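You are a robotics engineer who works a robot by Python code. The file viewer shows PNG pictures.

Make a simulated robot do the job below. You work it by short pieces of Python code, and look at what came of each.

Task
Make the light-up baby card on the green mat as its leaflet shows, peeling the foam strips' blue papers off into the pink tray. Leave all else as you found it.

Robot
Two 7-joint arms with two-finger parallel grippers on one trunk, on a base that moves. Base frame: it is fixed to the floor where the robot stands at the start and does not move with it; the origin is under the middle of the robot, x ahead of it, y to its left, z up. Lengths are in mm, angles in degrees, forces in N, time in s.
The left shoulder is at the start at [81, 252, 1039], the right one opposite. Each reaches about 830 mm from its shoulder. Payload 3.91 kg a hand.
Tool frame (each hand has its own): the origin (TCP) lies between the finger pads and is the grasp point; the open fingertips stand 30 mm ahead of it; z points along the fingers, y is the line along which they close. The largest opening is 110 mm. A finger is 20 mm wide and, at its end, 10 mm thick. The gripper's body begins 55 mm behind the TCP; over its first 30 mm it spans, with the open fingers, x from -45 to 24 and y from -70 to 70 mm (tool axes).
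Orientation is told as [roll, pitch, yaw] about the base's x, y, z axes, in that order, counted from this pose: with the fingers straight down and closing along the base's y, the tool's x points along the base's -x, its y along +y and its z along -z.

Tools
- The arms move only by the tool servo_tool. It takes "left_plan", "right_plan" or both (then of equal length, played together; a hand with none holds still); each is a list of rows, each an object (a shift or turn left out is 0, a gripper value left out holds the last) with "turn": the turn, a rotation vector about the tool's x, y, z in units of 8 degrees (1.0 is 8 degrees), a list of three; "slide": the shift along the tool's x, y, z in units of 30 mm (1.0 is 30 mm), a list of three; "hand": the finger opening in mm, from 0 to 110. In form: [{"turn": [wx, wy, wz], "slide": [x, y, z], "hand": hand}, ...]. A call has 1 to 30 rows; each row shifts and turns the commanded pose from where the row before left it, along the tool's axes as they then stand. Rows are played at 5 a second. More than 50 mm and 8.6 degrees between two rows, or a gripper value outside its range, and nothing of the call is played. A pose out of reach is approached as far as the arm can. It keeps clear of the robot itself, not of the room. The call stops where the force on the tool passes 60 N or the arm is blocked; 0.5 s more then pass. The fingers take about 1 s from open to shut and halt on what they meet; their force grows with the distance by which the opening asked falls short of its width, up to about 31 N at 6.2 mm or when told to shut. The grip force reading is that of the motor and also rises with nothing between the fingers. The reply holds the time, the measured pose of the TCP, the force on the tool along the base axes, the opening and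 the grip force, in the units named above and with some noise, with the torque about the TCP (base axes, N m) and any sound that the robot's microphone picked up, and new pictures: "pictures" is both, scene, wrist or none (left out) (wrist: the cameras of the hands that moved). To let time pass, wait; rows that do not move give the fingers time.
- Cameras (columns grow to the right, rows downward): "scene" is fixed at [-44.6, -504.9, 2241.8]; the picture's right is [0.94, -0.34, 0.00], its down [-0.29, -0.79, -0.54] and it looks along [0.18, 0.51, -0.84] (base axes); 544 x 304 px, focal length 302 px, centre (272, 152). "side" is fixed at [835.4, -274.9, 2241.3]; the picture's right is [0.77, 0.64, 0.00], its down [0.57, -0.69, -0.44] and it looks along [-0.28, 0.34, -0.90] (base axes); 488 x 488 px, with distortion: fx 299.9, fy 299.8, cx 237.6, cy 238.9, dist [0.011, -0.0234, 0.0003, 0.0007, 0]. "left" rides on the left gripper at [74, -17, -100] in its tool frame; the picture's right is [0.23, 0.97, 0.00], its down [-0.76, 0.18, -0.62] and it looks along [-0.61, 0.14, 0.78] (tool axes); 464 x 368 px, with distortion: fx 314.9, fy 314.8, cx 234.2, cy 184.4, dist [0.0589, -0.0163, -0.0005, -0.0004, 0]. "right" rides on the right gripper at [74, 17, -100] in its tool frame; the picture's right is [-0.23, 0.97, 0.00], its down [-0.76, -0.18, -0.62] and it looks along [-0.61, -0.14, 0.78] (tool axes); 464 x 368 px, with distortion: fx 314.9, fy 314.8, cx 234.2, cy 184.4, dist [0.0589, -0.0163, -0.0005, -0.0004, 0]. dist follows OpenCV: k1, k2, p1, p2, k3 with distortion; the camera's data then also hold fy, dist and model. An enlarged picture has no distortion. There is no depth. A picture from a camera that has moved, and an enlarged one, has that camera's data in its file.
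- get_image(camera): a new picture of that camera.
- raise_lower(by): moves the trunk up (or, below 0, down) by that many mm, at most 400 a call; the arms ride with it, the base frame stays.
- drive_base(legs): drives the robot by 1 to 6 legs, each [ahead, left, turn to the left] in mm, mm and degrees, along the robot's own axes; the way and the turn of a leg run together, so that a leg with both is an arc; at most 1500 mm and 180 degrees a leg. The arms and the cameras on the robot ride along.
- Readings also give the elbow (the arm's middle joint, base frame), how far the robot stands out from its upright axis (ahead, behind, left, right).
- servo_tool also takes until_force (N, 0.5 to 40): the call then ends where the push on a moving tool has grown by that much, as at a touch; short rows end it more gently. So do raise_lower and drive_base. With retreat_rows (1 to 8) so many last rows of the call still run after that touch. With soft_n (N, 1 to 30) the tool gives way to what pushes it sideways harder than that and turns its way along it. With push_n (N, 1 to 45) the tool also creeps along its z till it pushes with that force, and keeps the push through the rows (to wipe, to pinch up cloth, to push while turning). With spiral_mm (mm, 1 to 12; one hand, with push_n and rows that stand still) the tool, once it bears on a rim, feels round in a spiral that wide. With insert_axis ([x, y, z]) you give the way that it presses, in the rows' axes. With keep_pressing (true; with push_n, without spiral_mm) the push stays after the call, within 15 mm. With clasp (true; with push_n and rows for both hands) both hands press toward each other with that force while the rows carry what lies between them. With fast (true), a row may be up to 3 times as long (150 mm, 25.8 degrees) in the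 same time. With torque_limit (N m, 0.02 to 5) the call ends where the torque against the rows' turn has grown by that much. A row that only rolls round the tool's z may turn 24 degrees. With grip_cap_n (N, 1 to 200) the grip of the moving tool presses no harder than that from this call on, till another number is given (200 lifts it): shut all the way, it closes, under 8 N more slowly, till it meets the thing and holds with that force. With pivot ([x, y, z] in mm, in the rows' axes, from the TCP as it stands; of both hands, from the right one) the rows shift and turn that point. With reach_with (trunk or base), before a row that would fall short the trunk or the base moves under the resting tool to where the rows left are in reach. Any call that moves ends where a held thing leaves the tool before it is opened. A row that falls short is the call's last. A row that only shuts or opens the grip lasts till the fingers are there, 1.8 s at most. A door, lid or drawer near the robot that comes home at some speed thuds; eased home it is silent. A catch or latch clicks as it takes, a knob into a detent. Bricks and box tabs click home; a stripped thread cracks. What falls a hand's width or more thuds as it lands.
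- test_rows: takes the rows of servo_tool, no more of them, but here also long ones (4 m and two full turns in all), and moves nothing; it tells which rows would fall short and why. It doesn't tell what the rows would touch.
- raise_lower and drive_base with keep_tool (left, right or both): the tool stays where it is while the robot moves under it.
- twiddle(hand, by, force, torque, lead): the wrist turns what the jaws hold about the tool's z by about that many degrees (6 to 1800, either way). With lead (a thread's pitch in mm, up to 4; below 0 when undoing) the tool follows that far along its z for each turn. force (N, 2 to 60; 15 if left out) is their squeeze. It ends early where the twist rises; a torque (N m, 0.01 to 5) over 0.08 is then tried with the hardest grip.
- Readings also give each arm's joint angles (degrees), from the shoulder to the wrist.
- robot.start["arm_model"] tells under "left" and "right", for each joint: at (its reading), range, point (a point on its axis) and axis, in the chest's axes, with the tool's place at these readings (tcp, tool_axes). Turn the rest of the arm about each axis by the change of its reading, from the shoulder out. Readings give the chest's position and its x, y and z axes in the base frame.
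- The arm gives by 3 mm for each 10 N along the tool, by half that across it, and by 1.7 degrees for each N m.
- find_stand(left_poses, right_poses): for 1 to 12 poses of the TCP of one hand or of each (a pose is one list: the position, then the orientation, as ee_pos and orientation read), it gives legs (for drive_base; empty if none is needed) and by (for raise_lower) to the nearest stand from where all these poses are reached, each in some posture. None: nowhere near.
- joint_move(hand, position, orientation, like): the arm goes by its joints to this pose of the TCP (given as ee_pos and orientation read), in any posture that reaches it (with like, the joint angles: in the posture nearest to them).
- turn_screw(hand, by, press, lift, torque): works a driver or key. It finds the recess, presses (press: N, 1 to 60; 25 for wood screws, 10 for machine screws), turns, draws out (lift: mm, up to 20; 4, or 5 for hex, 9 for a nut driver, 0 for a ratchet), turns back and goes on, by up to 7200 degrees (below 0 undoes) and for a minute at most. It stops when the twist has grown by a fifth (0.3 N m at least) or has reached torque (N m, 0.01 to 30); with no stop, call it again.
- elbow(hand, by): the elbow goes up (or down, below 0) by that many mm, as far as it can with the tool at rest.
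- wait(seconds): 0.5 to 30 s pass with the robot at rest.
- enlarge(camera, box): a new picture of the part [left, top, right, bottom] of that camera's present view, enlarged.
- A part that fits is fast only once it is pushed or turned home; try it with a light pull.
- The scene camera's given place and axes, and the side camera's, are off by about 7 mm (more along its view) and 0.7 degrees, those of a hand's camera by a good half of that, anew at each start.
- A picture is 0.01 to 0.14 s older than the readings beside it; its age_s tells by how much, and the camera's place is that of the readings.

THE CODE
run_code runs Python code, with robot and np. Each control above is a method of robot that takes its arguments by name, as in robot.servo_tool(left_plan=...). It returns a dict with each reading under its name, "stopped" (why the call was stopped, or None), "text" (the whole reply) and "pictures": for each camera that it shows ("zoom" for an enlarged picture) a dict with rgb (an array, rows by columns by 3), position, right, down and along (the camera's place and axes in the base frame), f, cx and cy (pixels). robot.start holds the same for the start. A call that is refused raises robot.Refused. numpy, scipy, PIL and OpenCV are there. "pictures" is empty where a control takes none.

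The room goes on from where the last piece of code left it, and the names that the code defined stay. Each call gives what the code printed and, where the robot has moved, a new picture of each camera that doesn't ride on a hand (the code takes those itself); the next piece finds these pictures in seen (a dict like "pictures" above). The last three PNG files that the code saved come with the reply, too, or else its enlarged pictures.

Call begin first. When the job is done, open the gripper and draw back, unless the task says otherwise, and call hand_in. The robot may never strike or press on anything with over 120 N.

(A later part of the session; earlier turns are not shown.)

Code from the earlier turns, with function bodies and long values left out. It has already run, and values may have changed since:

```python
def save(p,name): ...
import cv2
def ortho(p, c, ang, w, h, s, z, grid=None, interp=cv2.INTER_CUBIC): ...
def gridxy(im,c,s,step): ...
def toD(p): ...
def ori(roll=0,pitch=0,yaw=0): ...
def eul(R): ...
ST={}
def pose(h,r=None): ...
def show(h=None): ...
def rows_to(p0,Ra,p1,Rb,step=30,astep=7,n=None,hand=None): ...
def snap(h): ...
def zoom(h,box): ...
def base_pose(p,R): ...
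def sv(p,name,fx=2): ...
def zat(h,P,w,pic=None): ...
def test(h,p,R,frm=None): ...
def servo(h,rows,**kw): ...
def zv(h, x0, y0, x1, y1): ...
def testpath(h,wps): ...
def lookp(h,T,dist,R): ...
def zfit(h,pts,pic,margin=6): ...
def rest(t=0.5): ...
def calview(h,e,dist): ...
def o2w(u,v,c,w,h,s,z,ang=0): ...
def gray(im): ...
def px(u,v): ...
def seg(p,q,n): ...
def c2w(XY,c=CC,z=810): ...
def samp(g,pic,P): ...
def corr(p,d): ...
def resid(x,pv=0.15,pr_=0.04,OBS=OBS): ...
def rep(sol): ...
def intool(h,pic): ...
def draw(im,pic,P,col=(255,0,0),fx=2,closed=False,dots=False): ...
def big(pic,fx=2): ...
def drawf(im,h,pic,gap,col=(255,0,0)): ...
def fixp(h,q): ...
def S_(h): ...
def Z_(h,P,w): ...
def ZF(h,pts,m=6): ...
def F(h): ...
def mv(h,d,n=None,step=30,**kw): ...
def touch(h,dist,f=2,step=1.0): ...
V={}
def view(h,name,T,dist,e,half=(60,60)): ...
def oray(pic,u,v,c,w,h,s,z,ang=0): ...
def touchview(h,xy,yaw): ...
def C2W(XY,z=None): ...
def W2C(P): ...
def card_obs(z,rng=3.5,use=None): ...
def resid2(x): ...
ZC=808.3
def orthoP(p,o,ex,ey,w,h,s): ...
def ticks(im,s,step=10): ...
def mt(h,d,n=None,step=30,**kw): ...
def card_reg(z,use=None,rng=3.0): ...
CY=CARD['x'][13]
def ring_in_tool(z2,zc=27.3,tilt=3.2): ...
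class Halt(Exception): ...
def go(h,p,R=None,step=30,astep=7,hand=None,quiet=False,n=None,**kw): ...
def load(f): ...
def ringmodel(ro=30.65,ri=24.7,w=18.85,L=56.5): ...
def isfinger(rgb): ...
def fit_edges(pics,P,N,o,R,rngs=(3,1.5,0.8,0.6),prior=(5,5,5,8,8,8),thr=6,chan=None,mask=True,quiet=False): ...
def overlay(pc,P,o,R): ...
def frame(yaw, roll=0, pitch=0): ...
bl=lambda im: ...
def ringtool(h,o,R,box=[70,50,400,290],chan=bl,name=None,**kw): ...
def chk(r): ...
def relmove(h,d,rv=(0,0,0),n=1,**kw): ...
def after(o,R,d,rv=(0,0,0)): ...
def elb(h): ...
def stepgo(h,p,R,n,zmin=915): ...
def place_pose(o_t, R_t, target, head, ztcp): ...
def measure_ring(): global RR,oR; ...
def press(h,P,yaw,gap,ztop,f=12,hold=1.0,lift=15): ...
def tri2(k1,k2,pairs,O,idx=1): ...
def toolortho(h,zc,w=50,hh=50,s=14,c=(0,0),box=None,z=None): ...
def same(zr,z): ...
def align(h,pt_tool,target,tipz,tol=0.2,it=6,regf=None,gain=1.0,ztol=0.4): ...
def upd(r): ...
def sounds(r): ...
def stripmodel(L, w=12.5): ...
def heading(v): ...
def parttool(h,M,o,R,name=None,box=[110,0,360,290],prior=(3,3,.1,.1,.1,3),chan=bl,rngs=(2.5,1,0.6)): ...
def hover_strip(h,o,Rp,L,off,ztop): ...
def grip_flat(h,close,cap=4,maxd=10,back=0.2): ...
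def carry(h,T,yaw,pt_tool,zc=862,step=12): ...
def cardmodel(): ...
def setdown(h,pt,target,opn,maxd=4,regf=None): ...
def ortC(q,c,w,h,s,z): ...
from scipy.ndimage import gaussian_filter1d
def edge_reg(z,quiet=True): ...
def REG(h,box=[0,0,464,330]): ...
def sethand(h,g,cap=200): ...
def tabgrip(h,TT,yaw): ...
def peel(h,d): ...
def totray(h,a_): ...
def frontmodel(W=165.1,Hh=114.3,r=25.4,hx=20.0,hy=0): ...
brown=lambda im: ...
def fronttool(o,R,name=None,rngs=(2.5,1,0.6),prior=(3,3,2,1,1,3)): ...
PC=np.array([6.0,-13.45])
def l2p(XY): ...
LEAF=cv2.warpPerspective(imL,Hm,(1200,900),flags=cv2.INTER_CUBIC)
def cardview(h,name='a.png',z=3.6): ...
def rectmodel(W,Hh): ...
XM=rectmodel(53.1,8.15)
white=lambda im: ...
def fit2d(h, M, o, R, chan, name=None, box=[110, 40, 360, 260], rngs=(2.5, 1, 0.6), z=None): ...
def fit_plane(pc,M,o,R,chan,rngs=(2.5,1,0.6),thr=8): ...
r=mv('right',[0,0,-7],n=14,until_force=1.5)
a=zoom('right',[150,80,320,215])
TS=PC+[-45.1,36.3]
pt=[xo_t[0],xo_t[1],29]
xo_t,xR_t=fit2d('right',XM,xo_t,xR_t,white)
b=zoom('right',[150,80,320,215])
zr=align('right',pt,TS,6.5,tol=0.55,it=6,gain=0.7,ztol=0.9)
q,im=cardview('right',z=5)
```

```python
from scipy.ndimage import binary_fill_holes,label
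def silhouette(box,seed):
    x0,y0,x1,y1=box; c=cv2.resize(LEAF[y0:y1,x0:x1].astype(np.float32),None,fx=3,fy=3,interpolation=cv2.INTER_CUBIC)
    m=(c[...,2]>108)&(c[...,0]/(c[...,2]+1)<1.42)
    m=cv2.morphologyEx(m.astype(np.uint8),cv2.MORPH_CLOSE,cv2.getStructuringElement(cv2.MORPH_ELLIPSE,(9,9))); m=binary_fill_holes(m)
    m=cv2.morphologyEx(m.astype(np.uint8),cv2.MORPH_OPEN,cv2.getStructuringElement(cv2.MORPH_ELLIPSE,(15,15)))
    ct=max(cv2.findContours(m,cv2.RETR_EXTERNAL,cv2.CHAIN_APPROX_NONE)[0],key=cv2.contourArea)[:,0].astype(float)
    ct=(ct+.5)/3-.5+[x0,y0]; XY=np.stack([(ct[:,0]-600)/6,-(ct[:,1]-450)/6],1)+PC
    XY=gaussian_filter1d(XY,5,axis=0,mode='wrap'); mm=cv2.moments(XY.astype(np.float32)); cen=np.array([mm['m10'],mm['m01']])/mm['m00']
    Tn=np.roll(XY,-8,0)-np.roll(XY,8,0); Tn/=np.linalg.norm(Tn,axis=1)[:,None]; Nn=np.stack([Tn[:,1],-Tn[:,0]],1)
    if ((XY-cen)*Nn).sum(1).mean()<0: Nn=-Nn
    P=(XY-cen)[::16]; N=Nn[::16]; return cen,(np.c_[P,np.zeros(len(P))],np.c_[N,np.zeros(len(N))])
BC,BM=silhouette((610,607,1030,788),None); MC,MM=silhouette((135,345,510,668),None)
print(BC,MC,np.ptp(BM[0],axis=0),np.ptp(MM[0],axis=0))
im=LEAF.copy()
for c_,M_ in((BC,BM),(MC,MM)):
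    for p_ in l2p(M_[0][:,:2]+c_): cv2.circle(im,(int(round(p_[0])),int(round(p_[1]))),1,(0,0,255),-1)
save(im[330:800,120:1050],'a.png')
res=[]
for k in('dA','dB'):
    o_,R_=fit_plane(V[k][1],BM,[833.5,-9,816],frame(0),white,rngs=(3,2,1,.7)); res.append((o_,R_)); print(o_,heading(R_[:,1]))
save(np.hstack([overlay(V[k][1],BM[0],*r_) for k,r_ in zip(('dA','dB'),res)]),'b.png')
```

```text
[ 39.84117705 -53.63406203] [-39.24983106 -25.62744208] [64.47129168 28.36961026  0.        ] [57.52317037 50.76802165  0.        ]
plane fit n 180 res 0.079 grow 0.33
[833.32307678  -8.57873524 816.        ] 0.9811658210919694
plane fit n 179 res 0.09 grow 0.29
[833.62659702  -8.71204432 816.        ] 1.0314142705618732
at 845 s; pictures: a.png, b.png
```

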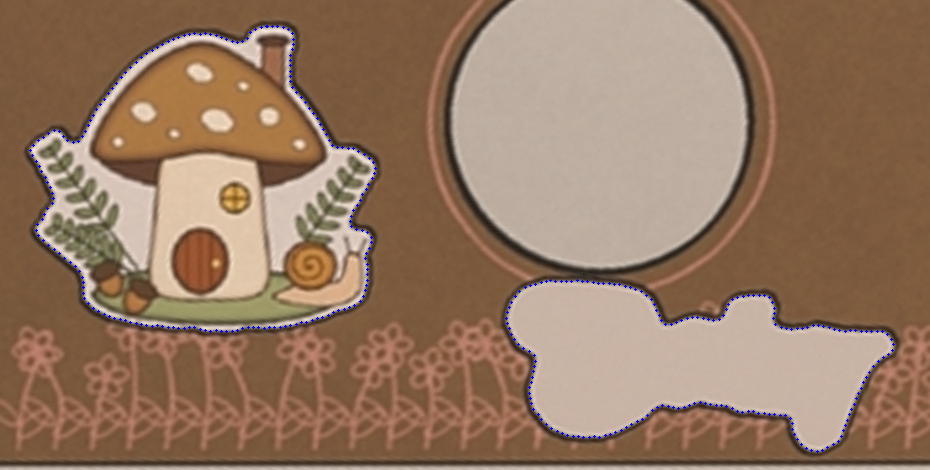

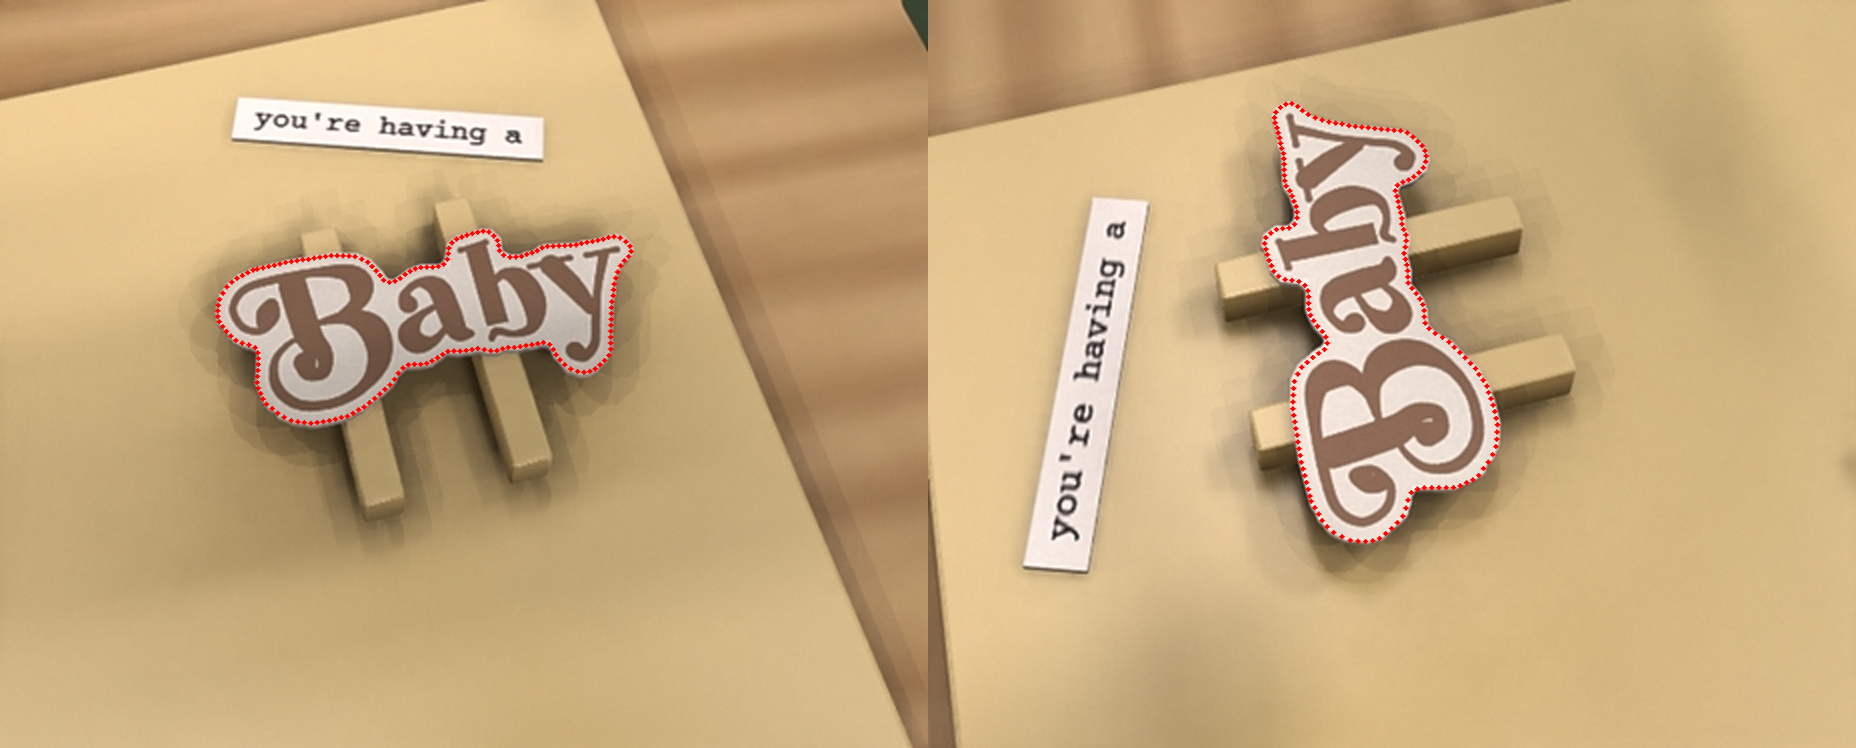

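```python
def dense(M):
    P=M[0][:,:2]+M[1][:,:2]*0.3; Q=np.vstack([P,P[:1]]); t=np.linspace(0,len(P),len(P)*5,endpoint=False)
    return np.stack([np.interp(t,np.arange(len(Q)),Q[:,i]) for i in(0,1)],1)
def grips(M,angs,x0s):
    P=dense(M); out=[]
    for x0 in x0s:
        W=[]
        for a in angs:
            c,s=np.cos(np.radians(a)),np.sin(np.radians(a)); u=P@[c,s]; v=P@[-s,c]; m=abs(u-x0)<=10
            W.append((v[m].max()-v[m].min(),(v[m].max()+v[m].min())/2,u[m][v[m]>v[m].max()-.15],u[m][v[m]<v[m].min()+.15]))
        w=np.array([x[0] for x in W])
        for i in range(1,len(w)-1):
            if w[i]<w[i-1] and w[i]<=w[i+1]:
                t,b=W[i][2],W[i][3]; out.append((x0,angs[i],round(w[i],1),round(W[i][1],1),(t.min().round(0),t.max().round(0)),(b.min().round(0),b.max().round(0))))
    return out
for g in grips(BM,np.arange(-25,25,.5),[-18,-15,-12,-6,-3,-1,0,1,3,6,12]): print([float(x) if np.isscalar(x) else tuple(map(float,x)) for x in g])
go('right',[700,60,940],ori(0,0,0),quiet=True)
sethand('left',110)
view('left','mA',[820,275,815],210,(0,0,0),(50,38))
view('left','mB',[820,275,815],210,(0,0,70),(50,38))
O=([820,275],100,110,7,815)
save(np.hstack([ticks(ortho(V[k][1],O[0],0,*O[1:]),7) for k in('mA','mB')]),'a.png')
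```

```text
[-18.0, -4.5, 26.5, -0.9, (-20.0, -11.0), (-19.0, -14.0)]
[-15.0, -4.5, 26.5, -0.9, (-20.0, -11.0), (-19.0, -14.0)]
[-12.0, -4.5, 26.5, -0.9, (-20.0, -11.0), (-19.0, -14.0)]
[-6.0, -4.5, 26.4, -0.9, (-16.0, -11.0), (-16.0, -14.0)]
[-6.0, -2.0, 26.5, -0.2, (-16.0, -13.0), (-16.0, -13.0)]
[-3.0, -4.0, 26.1, -0.7, (-13.0, -11.0), (-13.0, -12.0)]
[-3.0, -3.0, 26.1, -0.4, (-13.0, -11.0), (-13.0, -12.0)]
[-3.0, -1.5, 26.0, -0.0, (-13.0, -11.0), (-13.0, -12.0)]
[-3.0, -0.5, 26.0, 0.2, (-13.0, -11.0), (-13.0, -13.0)]
[-3.0, 1.0, 25.9, 0.6, (-13.0, -12.0), (-13.0, -12.0)]
[-3.0, 3.5, 25.8, 1.3, (-13.0, -12.0), (-13.0, -12.0)]
[-3.0, 4.5, 25.8, 1.5, (-13.0, -12.0), (-13.0, -12.0)]
[-3.0, 6.0, 25.8, 1.9, (-13.0, -12.0), (-13.0, -12.0)]
[-3.0, 8.5, 26.0, 2.6, (-13.0, -13.0), (-13.0, -12.0)]
[-3.0, 9.5, 26.0, 2.9, (-13.0, -12.0), (-13.0, -12.0)]
[-3.0, 10.5, 26.0, 3.2, (-13.0, -12.0), (-13.0, 7.0)]
[-1.0, -4.0, 25.3, -0.4, (-11.0, -10.0), (-11.0, -10.0)]
[-1.0, -1.5, 25.3, 0.2, (-11.0, -10.0), (-11.0, -11.0)]
[-1.0, 0.0, 25.1, 0.6, (-11.0, -10.0), (-11.0, -11.0)]
[-1.0, 1.0, 25.1, 0.8, (-11.0, -10.0), (-11.0, -11.0)]
[-1.0, 2.0, 25.0, 1.1, (-11.0, -10.0), (-11.0, -11.0)]
[-1.0, 4.0, 24.9, 1.6, (-11.0, -10.0), (-11.0, -11.0)]
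[-1.0, 6.0, 24.9, 2.1, (-11.0, -10.0), (-11.0, -10.0)]
[-1.0, 7.0, 24.9, 2.3, (-11.0, -10.0), (-11.0, -10.0)]
[0.0, -3.5, 24.7, -0.2, (-10.0, -9.0), (-10.0, -10.0)]
[0.0, -2.0, 24.6, 0.2, (-10.0, -9.0), (-10.0, -10.0)]
[0.0, -1.0, 24.5, 0.4, (-10.0, -9.0), (-10.0, -10.0)]
[0.0, 0.5, 24.4, 0.8, (-10.0, -10.0), (-10.0, -10.0)]
[0.0, 1.5, 24.4, 1.1, (-10.0, -9.0), (-10.0, -10.0)]
[0.0, 2.5, 24.4, 1.3, (-10.0, -10.0), (-10.0, -10.0)]
[0.0, 3.5, 24.4, 1.6, (-10.0, -9.0), (-10.0, -10.0)]
[0.0, 4.5, 24.3, 1.8, (-10.0, -9.0), (-10.0, -10.0)]
[0.0, 5.5, 24.3, 2.1, (-10.0, -9.0), (-10.0, -10.0)]
[0.0, 6.5, 24.3, 2.3, (-10.0, -9.0), (-10.0, 10.0)]
[1.0, -1.5, 23.8, 0.5, (-9.0, -8.0), (-9.0, -9.0)]
[1.0, 1.0, 23.6, 1.1, (-9.0, -9.0), (-9.0, -9.0)]
[1.0, 2.0, 23.6, 1.3, (-9.0, -8.0), (-9.0, -9.0)]
[1.0, 3.0, 23.6, 1.5, (-9.0, -9.0), (-9.0, -9.0)]
[1.0, 4.0, 23.6, 1.8, (-9.0, -9.0), (-9.0, -9.0)]
[1.0, 5.0, 23.6, 2.0, (-9.0, -8.0), (-9.0, 11.0)]
[3.0, -0.5, 21.9, 0.8, (-7.0, -7.0), (-7.0, -7.0)]
[3.0, 1.0, 21.9, 1.2, (-7.0, -7.0), (-7.0, -7.0)]
[3.0, 2.0, 21.9, 1.5, (-7.0, -7.0), (-7.0, 13.0)]
[6.0, -3.5, 20.3, 1.9, (10.0, 13.0), (-4.0, 16.0)]
[12.0, -16.0, 22.2, 3.5, (9.0, 11.0), (2.0, 22.0)]
left p [807.1 272.1 905.8] e [ 0.3  0.1 -0.2] F [-0.2  0.5 -0.2] gap 110.0 gf 0.0 q [123.7, 16.8, -79.9, 74.1, -92.8, 100.1, -122.9] stop None
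left p [817.2 258.2 903.9] e [ 0.   0.  70.3] F [ 0.1  0.2 -0.1] gap 110.0 gf 0.1 q [124.2, 13.9, -80.6, 69.3, -92.9, 99.1, -54.5] stop None
at 854 s; pictures: scene, side, a.png
```

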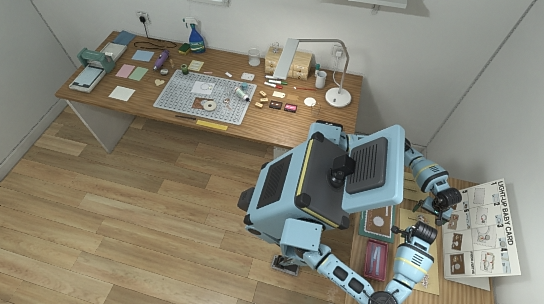

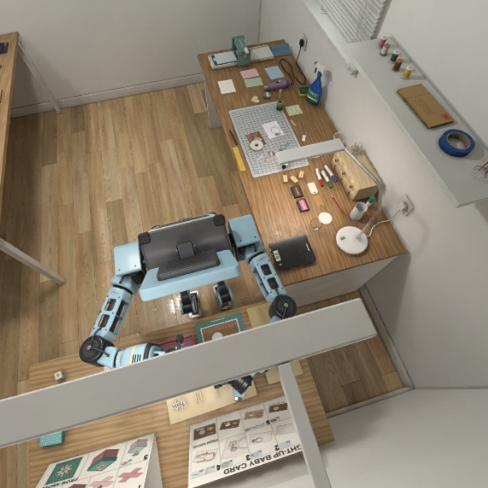

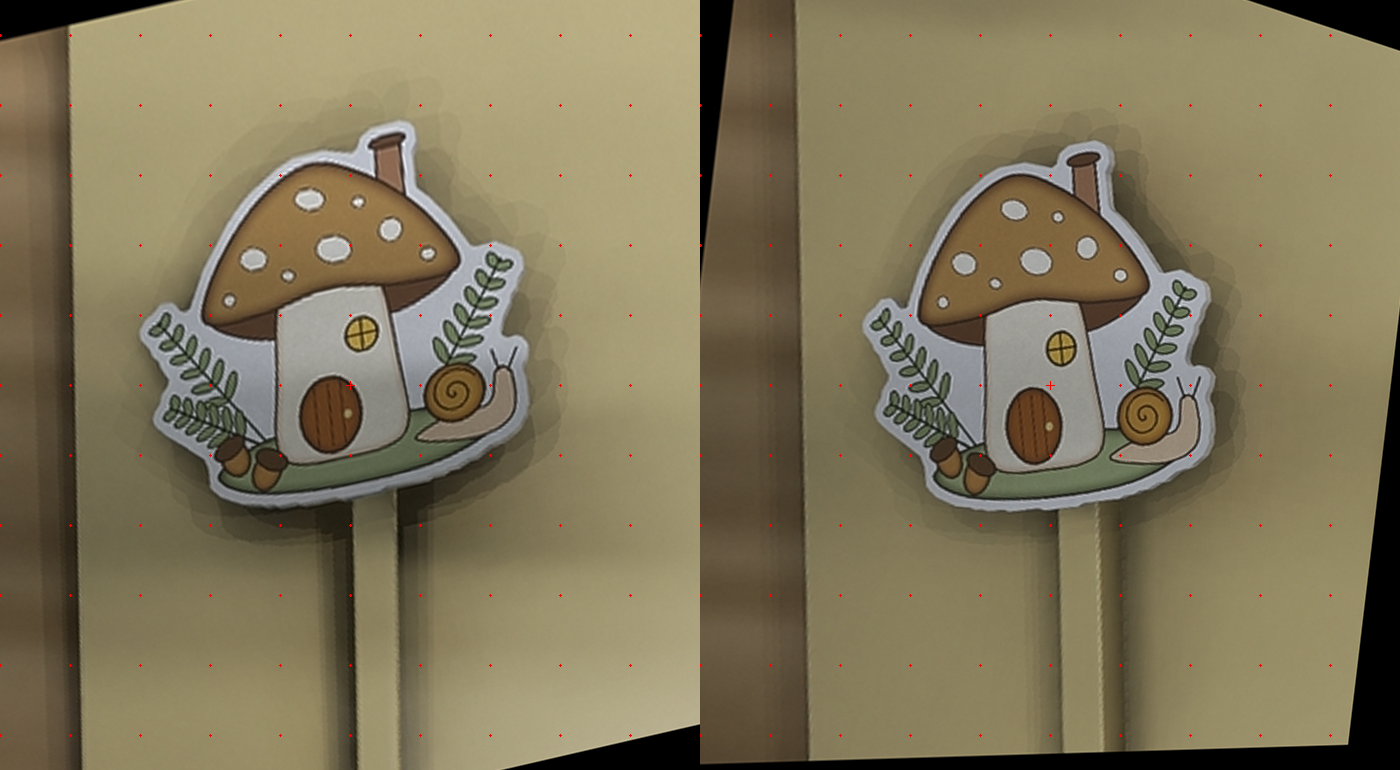

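```python
go('left',[760,330,930],ori(0,0,30),quiet=True); go('left',[620,560,960],ori(0,0,0),quiet=True)
bo=np.array([833.5,-8.65,815.8]); bR=frame(1.0); ga=np.radians(-3.5)
gu=bR@[np.cos(ga),np.sin(ga),0]; gv=bR@[-np.sin(ga),np.cos(ga),0]; G=bo+gu*6.3+gv*1.0; Rg=ori(0,0,heading(gv)-90)
sethand('right',34)
go('right',G+[0,0,30+45],Rg); go('right',G+[0,0,30+4],Rg,step=10); rest(0.5)
s=S_('right'); bo_t,bR_t=fit2d('right',BM,(bo-s['p'])@s['R'],s['R'].T@bR,white,'a.png')
print((G-bo)@Rg)
```

```text
right p [833.7 -13.7 890.6] e [  0.3   0.1 -92.5] F [-0.4  0.4  0.4] gap 34.3 gf 0.1 q [124.0, 30.1, -83.7, 73.9, -91.5, 96.2, -43.8] stop None
right p [833.6 -15.7 849.2] e [  0.    0.  -92.4] F [0.6 0.4 0.3] gap 34.3 gf 0.0 q [121.3, 30.3, -86.9, 74.0, -92.3, 91.5, -44.2] stop None
plane fit n 172 res 0.056 grow 0.3
in tool [ 7.13 -1.01 33.59] yaw 86.65
[-6.3  1.   0. ]
at 864 s; pictures: scene, side, a.png
```

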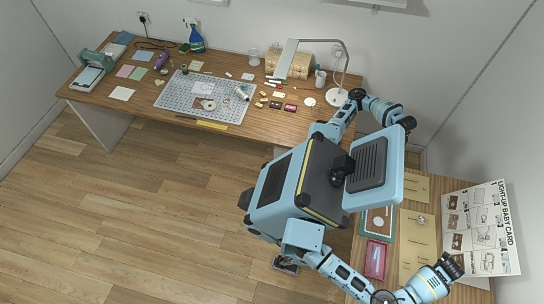

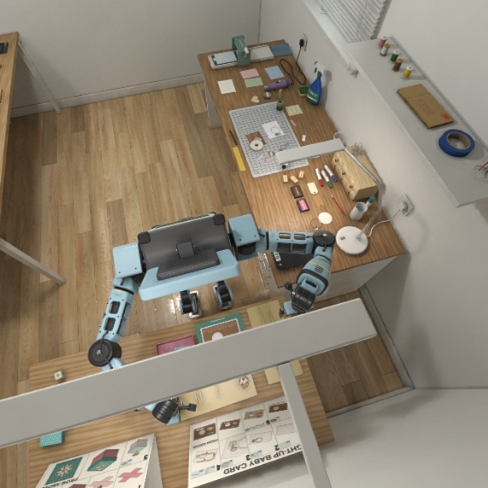

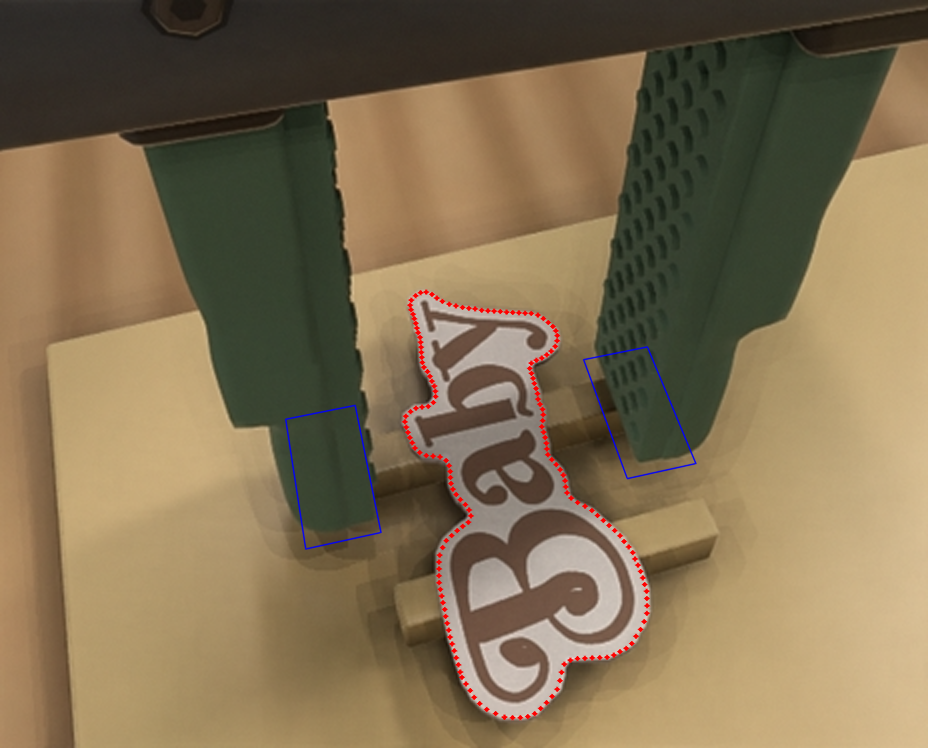

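```python
servo('right',[{'hand':30.5},{'hand':30.5}],grip_cap_n=3); mt('right',[0.7,0,0]); bo_t[0]-=0.7
r=mv('right',[0,0,-8],n=16,until_force=1.5); print(r['stopped']); rest(0.5); show('right')
bo_t[2]=28.3; bo_t,bR_t=fit2d('right',BM,bo_t,bR_t,white)
servo('right',[{'hand':18.5},{'hand':18.5}],grip_cap_n=3); rest(0.8); show('right')
bo_t,bR_t=fit2d('right',BM,bo_t,bR_t,white,'a.png')
```

```text
stopped in row 13 (right hand): the force on the tool changed by as much as was asked; the commanded pose now lies on the row's line, as far along as the tool got
right p [834.9 -13.9 844.1] e [  0.    0.  -92.4] F [0.  0.9 1.1] gap 30.6 gf 0.0 q [120.9, 30.2, -87.0, 73.8, -92.6, 91.2, -44.2] stop None
plane fit n 173 res 0.084 grow 0.24
in tool [ 6.42 -1.28 28.3 ] yaw 86.59
right p [834.9 -13.8 844.2] e [  0.    0.  -92.4] F [ 0.1 -0.4  0.1] gap 19.8 gf 5.3 q [120.9, 30.2, -87.0, 73.8, -92.6, 91.2, -44.1] stop None
plane fit n 117 res 0.151 grow 0.22
in tool [ 4.82 -1.15 28.3 ] yaw 88.01
at 871 s; pictures: scene, side, a.png
```

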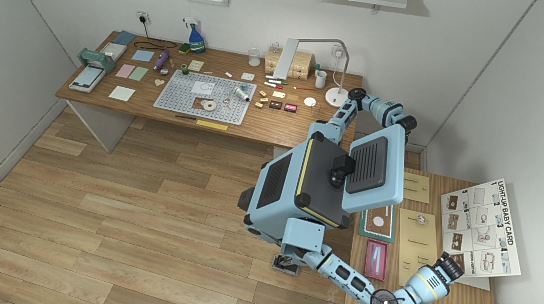

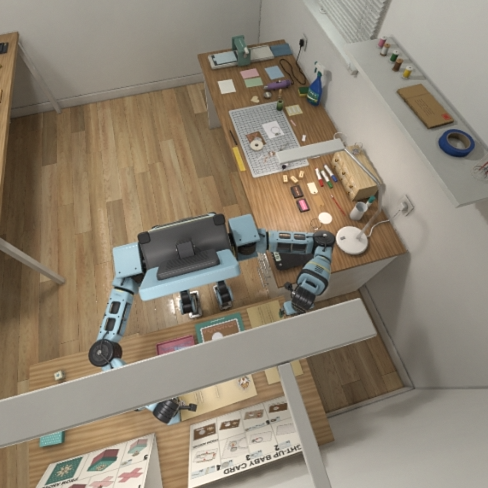

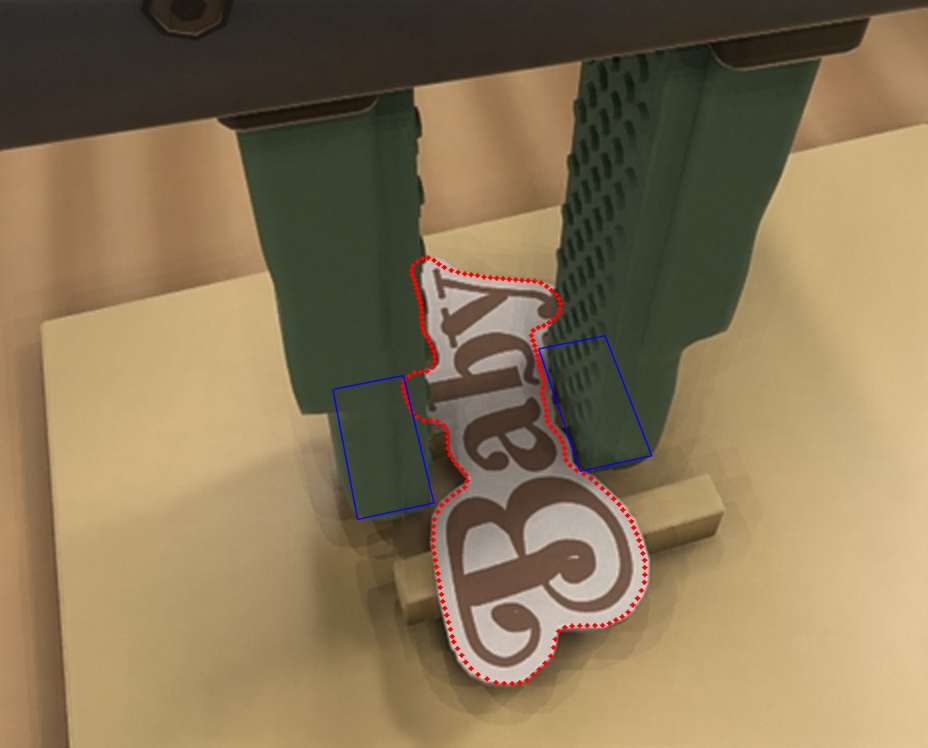

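```python
BMg=(BM[0]+BM[1]*0.27,BM[1]); MMg=(MM[0]+MM[1]*0.27,MM[1])
def fit6(h,M,o,R,name=None,box=[110,40,360,260],chan=white,prior=(3,3,3,8,8,3),rngs=(1.5,0.9,0.6)):
    z=zoom(h,box); q=intool(h,z); o,R=fit_edges([q],*M,o,R,chan=chan,prior=prior,rngs=rngs)
    print('in tool',o.round(2),'yaw',np.degrees(np.arctan2(R[1,1],R[0,1])).round(2),'n',R[:,2].round(3))
    if name:
        im=overlay(q,M[0],o,R); drawf(im,h,z,ST[h+'_finger_gap'],(0,0,255)); save(im,name)
    return o,R
o6,R6=fit6('right',BMg,bo_t,bR_t)
chk(mv('right',[0,0,5],n=4)); rest(1.5); show('right')
o6,R6=fit6('right',BMg,o6,R6,'a.png')
```

```text
fit n [126] res 0.062 v [-0.53 -0.26  0.96 -0.89  2.03 -1.74]
in tool [ 5.34 -1.43 27.34] yaw 89.73 n [-0.035  0.014 -0.999]
right p [835.3 -15.8 849.3] e [  0.    0.  -92.4] F [-0.6  0.2 -0.2] gap 19.8 gf 4.6 q [121.3, 30.2, -86.8, 73.8, -92.4, 91.6, -44.2] stop None
fit n [128] res 0.051 v [-0.02  0.02  0.04 -0.05  0.03 -0.08]
in tool [ 5.35 -1.4  27.3 ] yaw 89.81 n [-0.036  0.015 -0.999]
at 873 s; pictures: scene, side, a.png
```

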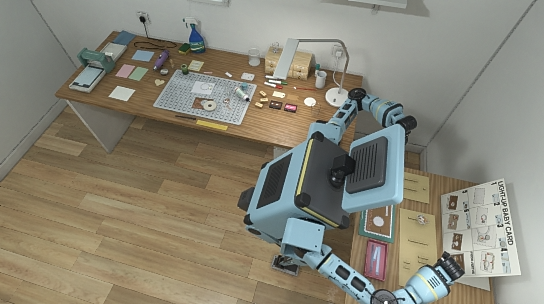

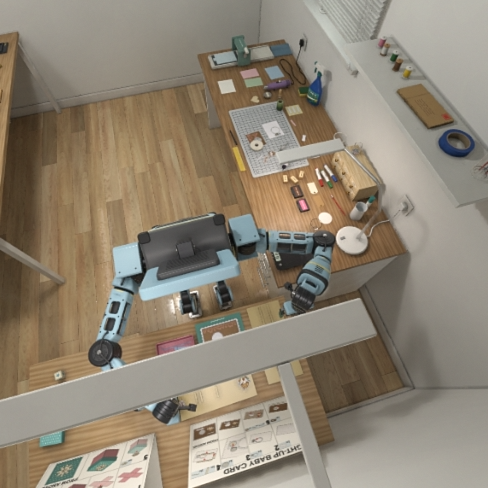

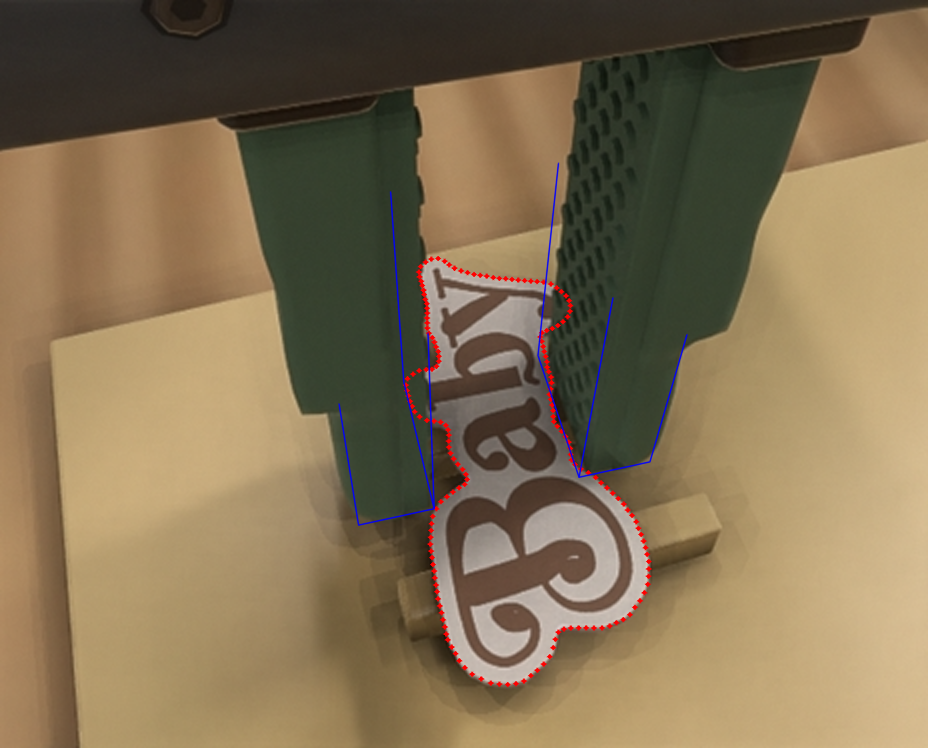

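```python
chk(mv('right',[0,0,7],n=2)); go('right',[745,190,856],ori(0,0,CY-90.2),step=10,quiet=True)
o6,R6=fit6('right',BMg,o6,R6)
pt=list(o6); TS=BC+[0.1,0.1]
p,R=carry('right',C2W(TS),CY-90.2,pt,zc=853,step=10); rest(0.5)
o6,R6=fit6('right',BMg,o6,R6,'a.png'); pt=list(o6)
zr=align('right',pt,TS,9,tol=0.8,it=3,gain=0.8,ztol=1.5); print('yaw err',heading(zr['R']@R6[:,1])-CY)
```

```text
fit n [133] res 0.089 v [-0.33  0.05  0.27  0.69 -0.28 -0.  ]
in tool [ 5.67 -1.35 27.02] yaw 89.83 n [-0.031  0.003 -1.   ]
fit n [78] res 0.053 v [ 0.28 -0.03 -0.6  -1.2  -0.48  0.15]
in tool [ 5.41 -1.39 27.62] yaw 89.65 n [-0.022  0.024 -0.999]
ereg n 190 nx 91 d [ 0.19 -0.83  1.07] [-0.04  0.    0.04 -0.06] res 0.075
  err [ 0.54 -1.23] tipz 15.76 e [  0.03  -0.23 -90.46] F [ 0.2  0.2 -0.3] gap 19.8
ereg n 174 nx 90 d [-0.55 -0.15  1.18] [-0.06 -0.02 -0.05 -0.03] res 0.077
  err [ 0.26 -0.27] tipz 8.92 e [ -0.02  -0.17 -90.5 ] F [-0.5  0.9 -0.3] gap 19.8
yaw err 0.20836694483766818
at 885 s; pictures: scene, side, a.png
```

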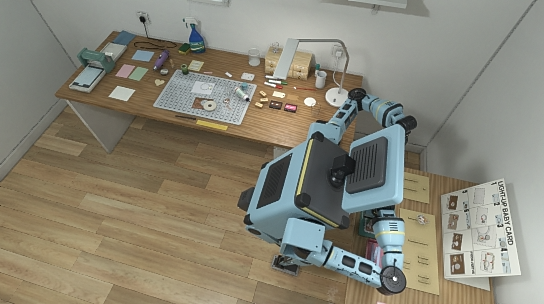

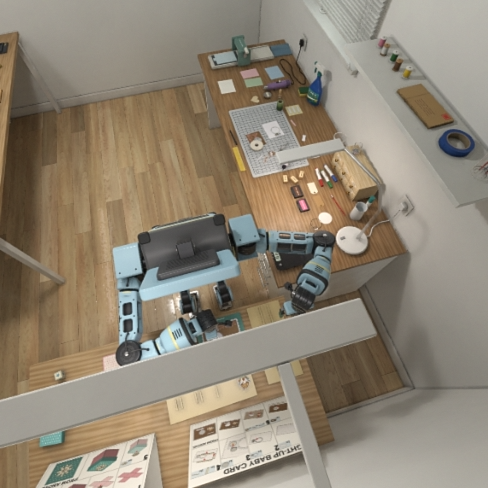

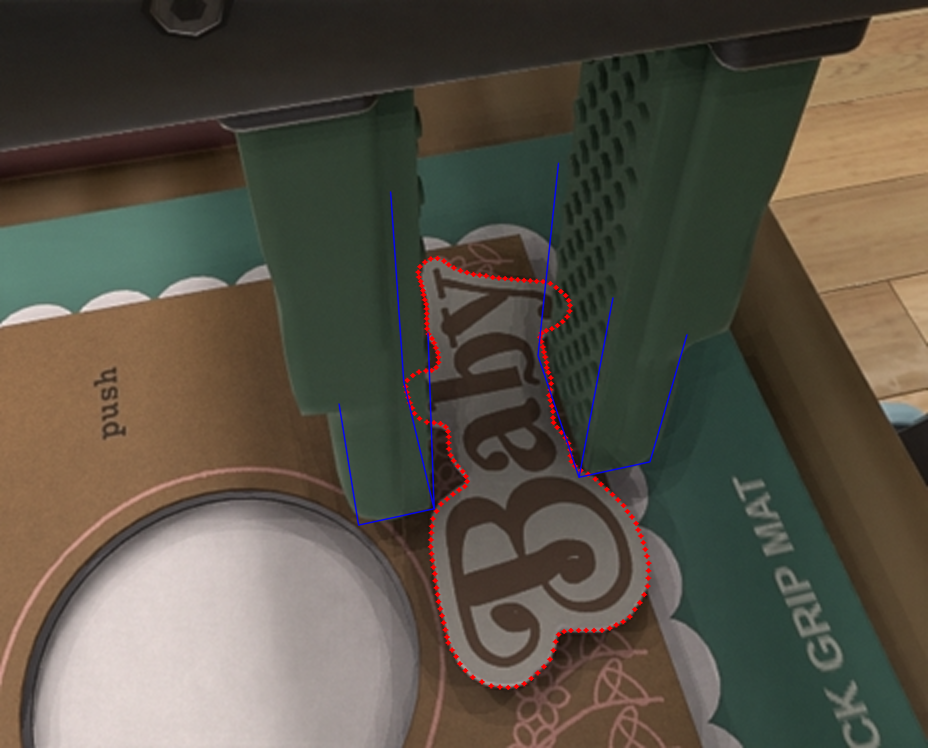

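```python
zr=align('right',pt,TS,6.5,tol=0.6,it=4,gain=0.7,ztol=1.0)
setdown('right',pt,TS,26,maxd=6)
sethand('right',2)
for d in([0,0],[-16,0],[18,-2]): press('right',C2W(TS+d),-90+CY,2,ZC+5.7,f=17,lift=8)
mv('right',[0,0,20]); sethand('right',110)
go('right',C2W([6,-13])+[-30,8,135],ori(0,0,0)); rest(0.5)
q,im=cardview('right',z=5.5); save(cv2.addWeighted(im,.6,LEAF,.4,0),'a.png')
MP=tri2('mA','mB',{'spot1':((333,249),(1036,261)),'spot2':((253,259),(964,264)),'spot3':((428,254),(1120,275)),'spot4':((310,199),(1014,210)),'win':((361,334),(1061,348)),'knob':((348,413),(1049,426)),'snail':((455,392),(1146,416)),'spot5':((229,301),(943,302)),'chim':((387,139),(1083,159)),'leafL':((157,326),(878,322)),'leafR':((498,262),(1184,291))},O)
pts=np.array(list(MP.values())); A=np.c_[pts[:,:2]-[825,277],np.ones(len(pts))]; co=np.linalg.lstsq(A,pts[:,2],rcond=None)[0]; print(co,(A@co-pts[:,2]).round(2))
nrm=np.array([-co[0],-co[1],1]);nrm/=np.linalg.norm(nrm); ey=np.array([np.cos(np.radians(6)),np.sin(np.radians(6)),0]); ey-=nrm*(ey@nrm); ey/=np.linalg.norm(ey)
mo,mR=fit_edges([V['mA'][1],V['mB'][1]],*MMg,[825,276.5,co[2]],np.stack([np.cross(ey,nrm),ey,nrm],1),chan=bl,rngs=(3,2,1,.7)); print(mo,mR.round(3),heading(mR[:,1]))
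save(np.hstack([overlay(V[k][1],MMg[0],mo,mR) for k in('mA','mB')]),'b.png')
print((MMg[0]@mR.T+mo)[:,2].min(),(MMg[0]@mR.T+mo)[:,2].max())
```

```text
ereg n 174 nx 90 d [-0.55 -0.1   1.15] [-0.1  -0.02 -0.05 -0.04] res 0.074
  err [ 0.28 -0.23] tipz 8.94 e [ -0.02  -0.2  -90.5 ] F [-0.4 -0.   0.7] gap 19.8
ereg n 167 nx 89 d [-0.61  0.18  0.61] [-0.05 -0.05  0.05 -0.01] res 0.079
  err [-0.7  -0.52] tipz 6.48 e [ -0.04  -0.2  -90.49] F [ 0.3 -0.2  0.7] gap 19.8
ereg n 174 nx 90 d [-0.43 -0.76  0.  ] [ 0.01  0.    0.03 -0.03] res 0.071
  err [-0.1   0.73] tipz 6.48 e [ -0.06  -0.22 -90.5 ] F [ 0.2 -0.7  0.2] gap 19.8
ereg n 174 nx 90 d [-0.47 -0.75  0.  ] [ 0.01  0.    0.03 -0.04] res 0.071
  err [-0.1   0.71] tipz 6.48 e [ -0.06  -0.23 -90.49] F [-0.2  0.2  0.2] gap 19.8
ereg n 165 nx 90 d [-0.17  0.41  0.87] [ 0.    0.01  0.04 -0.08] res 0.071
down err [-0.02  0.14] tipz 4.47 True
press at [ 40.6 -52.6] touch z 5.8 tip z 5.4 F [-0.4 -1.7 12.4] []
press at [ 23.6 -52.9] touch z 5.4 tip z 5.0 F [-0.6 -2.  10.8] []
press at [ 57.  -53.9] touch z 6.4 tip z 5.0 F [-0.7 -1.8 11.8] []
right p [589.5 240.5 943.3] e [-0.2 -0.1  0.4] F [0.3 0.7 0.7] gap 109.8 gf 0.1 q [128.2, 4.7, -78.6, 105.7, -82.2, 100.2, -78.2] stop None
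ereg n 428 nx 208 d [-0.49  0.42  0.41] [-0.08  0.02 -0.02 -0.04] res 0.097
spot1 [837.9 276.8 816.6] [0.69 0.69]
spot2 [838.  288.5 813.9] [0.72 0.72]
spot3 [835.3 263.3 820.1] [0.62 0.62]
spot4 [845.2 280.1 816.2] [0.68 0.68]
win [825.5 272.8 817.5] [0.66 0.66]
knob [814.5 274.6 817.2] [0.67 0.67]
snail [815.7 259.5 820.8] [0.73 0.73]
spot5 [832.7 292.2 812.6] [0.67 0.67]
chim [851.8 269.  819.1] [0.73 0.73]
leafL [830.1 303.1 810.4] [0.75 0.75]
leafR [832.8 253.6 822.5] [0.72 0.72]
[  0.01428786  -0.2489341  816.57375366] [ 0.24  0.03  0.03 -0.1   0.12 -0.18 -0.04  0.3  -0.2  -0.22  0.03]
fit n [98, 191] res 0.103 v [ 0.37  0.21 -0.55 -0.89  0.7   0.11]
[825.25489794 276.03161721 816.12553984] [[ 0.103  0.995  0.003]
 [-0.968  0.1    0.231]
 [ 0.23  -0.027  0.973]] 5.73432221451633
809.021400330574 822.6509292793977
at 918 s; pictures: scene, side, a.png, b.png
```

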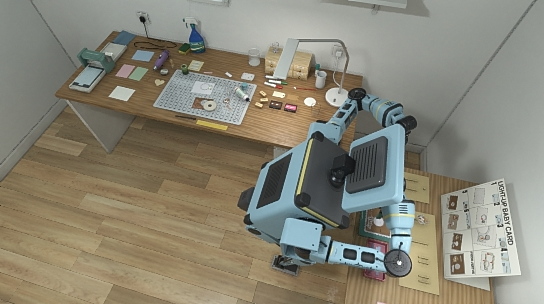

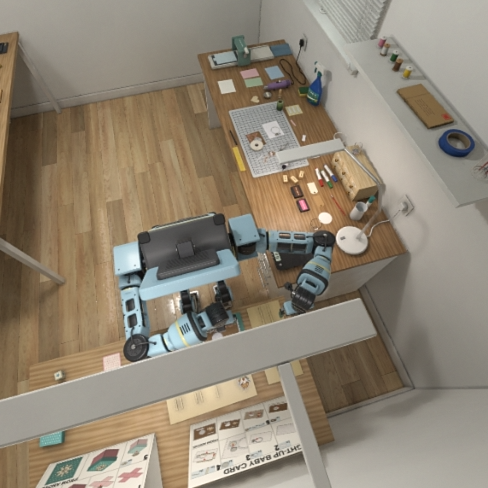

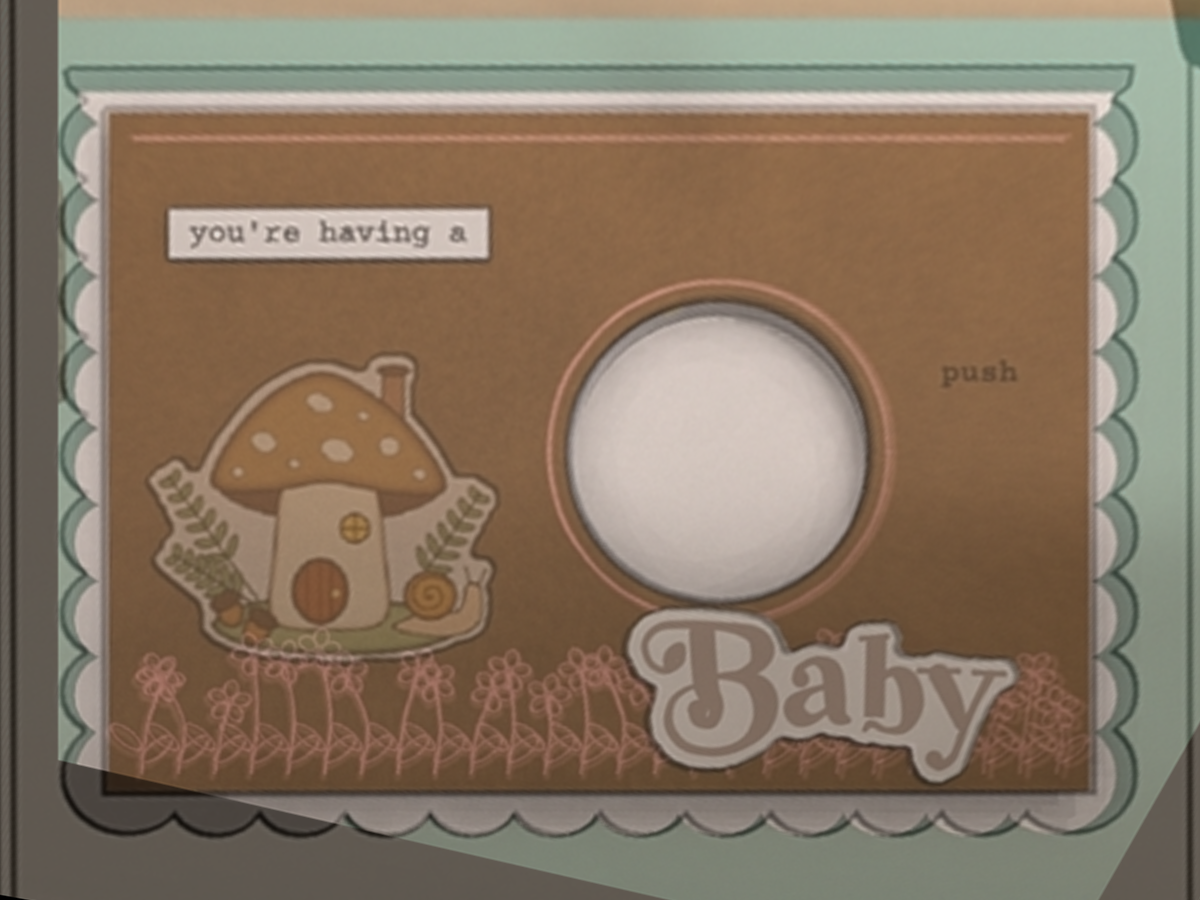

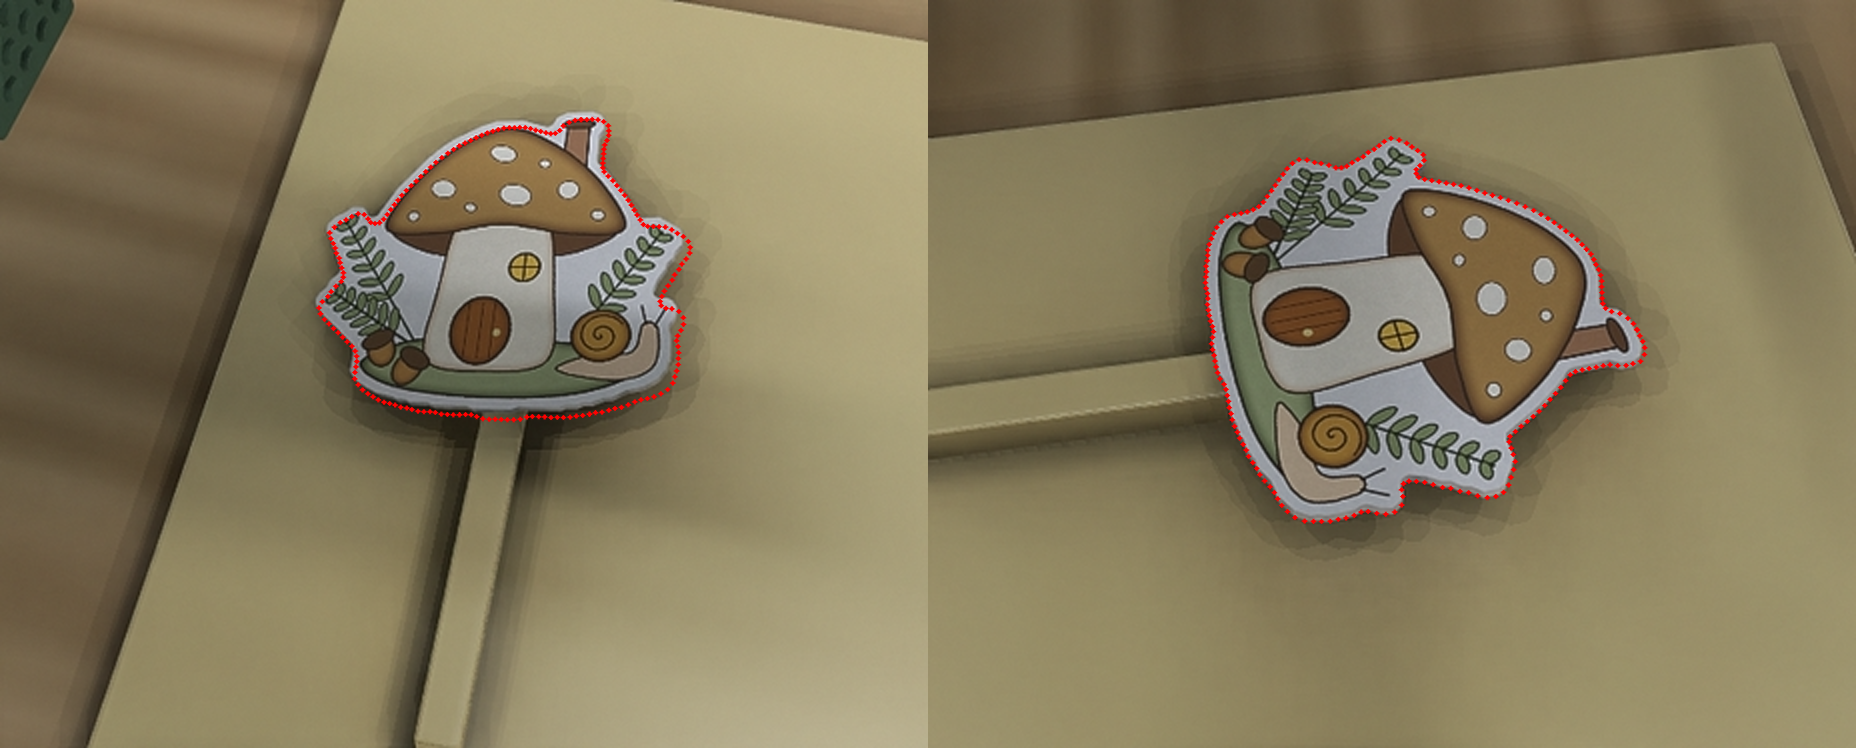

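```python
for g in grips(MM,np.arange(-12,16,.5),[2,3,4,5,6]): print([float(x) if np.isscalar(x) else tuple(map(float,x)) for x in g])
go('right',[620,-120,960],ori(0,0,0),quiet=True)
```

```text
[2.0, 5.5, 50.7, 1.7, (-1.0, 12.0), (7.0, 11.0)]
[3.0, 5.5, 50.7, 1.7, (-1.0, 13.0), (7.0, 11.0)]
[4.0, 5.5, 50.7, 1.7, (-1.0, 14.0), (7.0, 11.0)]
[5.0, 5.5, 50.7, 1.7, (-1.0, 14.0), (7.0, 11.0)]
[6.0, 5.5, 50.7, 1.7, (-1.0, 14.0), (7.0, 11.0)]
at 921 s; pictures: scene, side
```

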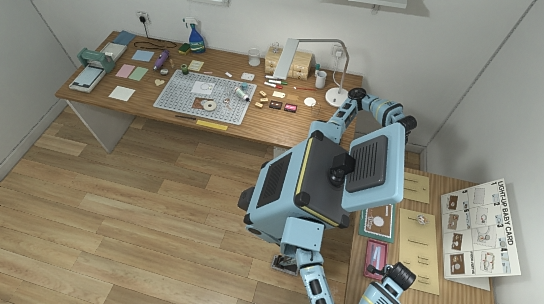

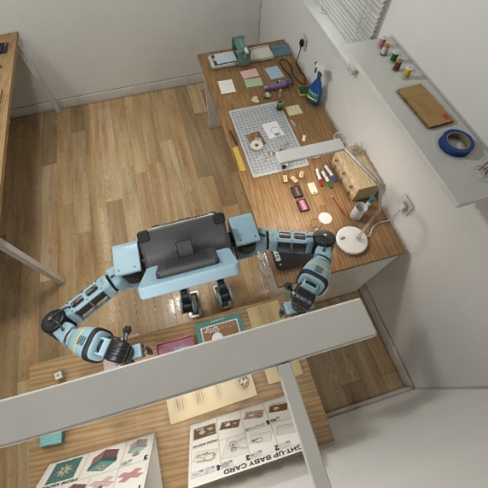

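```python
nn_=np.array([0.002,0.237,0.9715]); nn_/=np.linalg.norm(nn_); ey=mR[:,1]-nn_*(mR[:,1]@nn_); ey/=np.linalg.norm(ey); mR=np.stack([np.cross(ey,nn_),ey,nn_],1)
ga=np.radians(5.5); gu=mR@[np.cos(ga),np.sin(ga),0]; gv=mR@[-np.sin(ga),np.cos(ga),0]; G=mo+gu*6+gv*1.7; Rg=np.stack([gu,-gv,-nn_],1); print(np.linalg.det(Rg),eul(Rg),G)
print(testpath('left',[([760,330,930],ori(0,0,80)),(G+nn_*70,Rg),(G+nn_*28,Rg)]))
sethand('left',58)
go('left',[760,330,930],ori(0,0,80),quiet=True); go('left',G+nn_*70,Rg); go('left',G+nn_*35,Rg,step=10); rest(0.5)
s=S_('left'); m6,mR6=fit6('left',MMg,(mo-s['p'])@s['R'],s['R'].T@mR,'a.png',box=[120,60,350,245],chan=bl,rngs=(2,1,.6))
print('want',(mo-G)@Rg, np.degrees(np.arctan2(*(Rg.T@mR)[[1,0],1])))
```

```text
1.0 [  2.88014126  13.40988209 101.75623955] [828.11033158 270.64417077 817.43394328]
every row is in reach
left p [828.5 286.5 886.6] e [  2.9  13.6 102. ] F [-0.  -0.1 -0.6] gap 58.0 gf 0.1 q [120.5, 23.1, -79.0, 73.1, -86.5, 88.0, -28.4] stop None
left p [828.  280.7 851.2] e [  2.8  13.2 101.7] F [-1.   0.   0.4] gap 58.0 gf 0.1 q [117.6, 22.1, -80.4, 72.9, -88.7, 85.1, -28.6] stop None
fit n [175] res 0.09 v [-1.87  0.49 -0.33 -0.02  0.5  -0.08]
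in tool [-5.97  0.74 35.87] yaw -84.6 n [ 0.006 -0.002 -1.   ]
want [-6.   1.7  0. ] -84.5
at 928 s; pictures: scene, side, a.png
```

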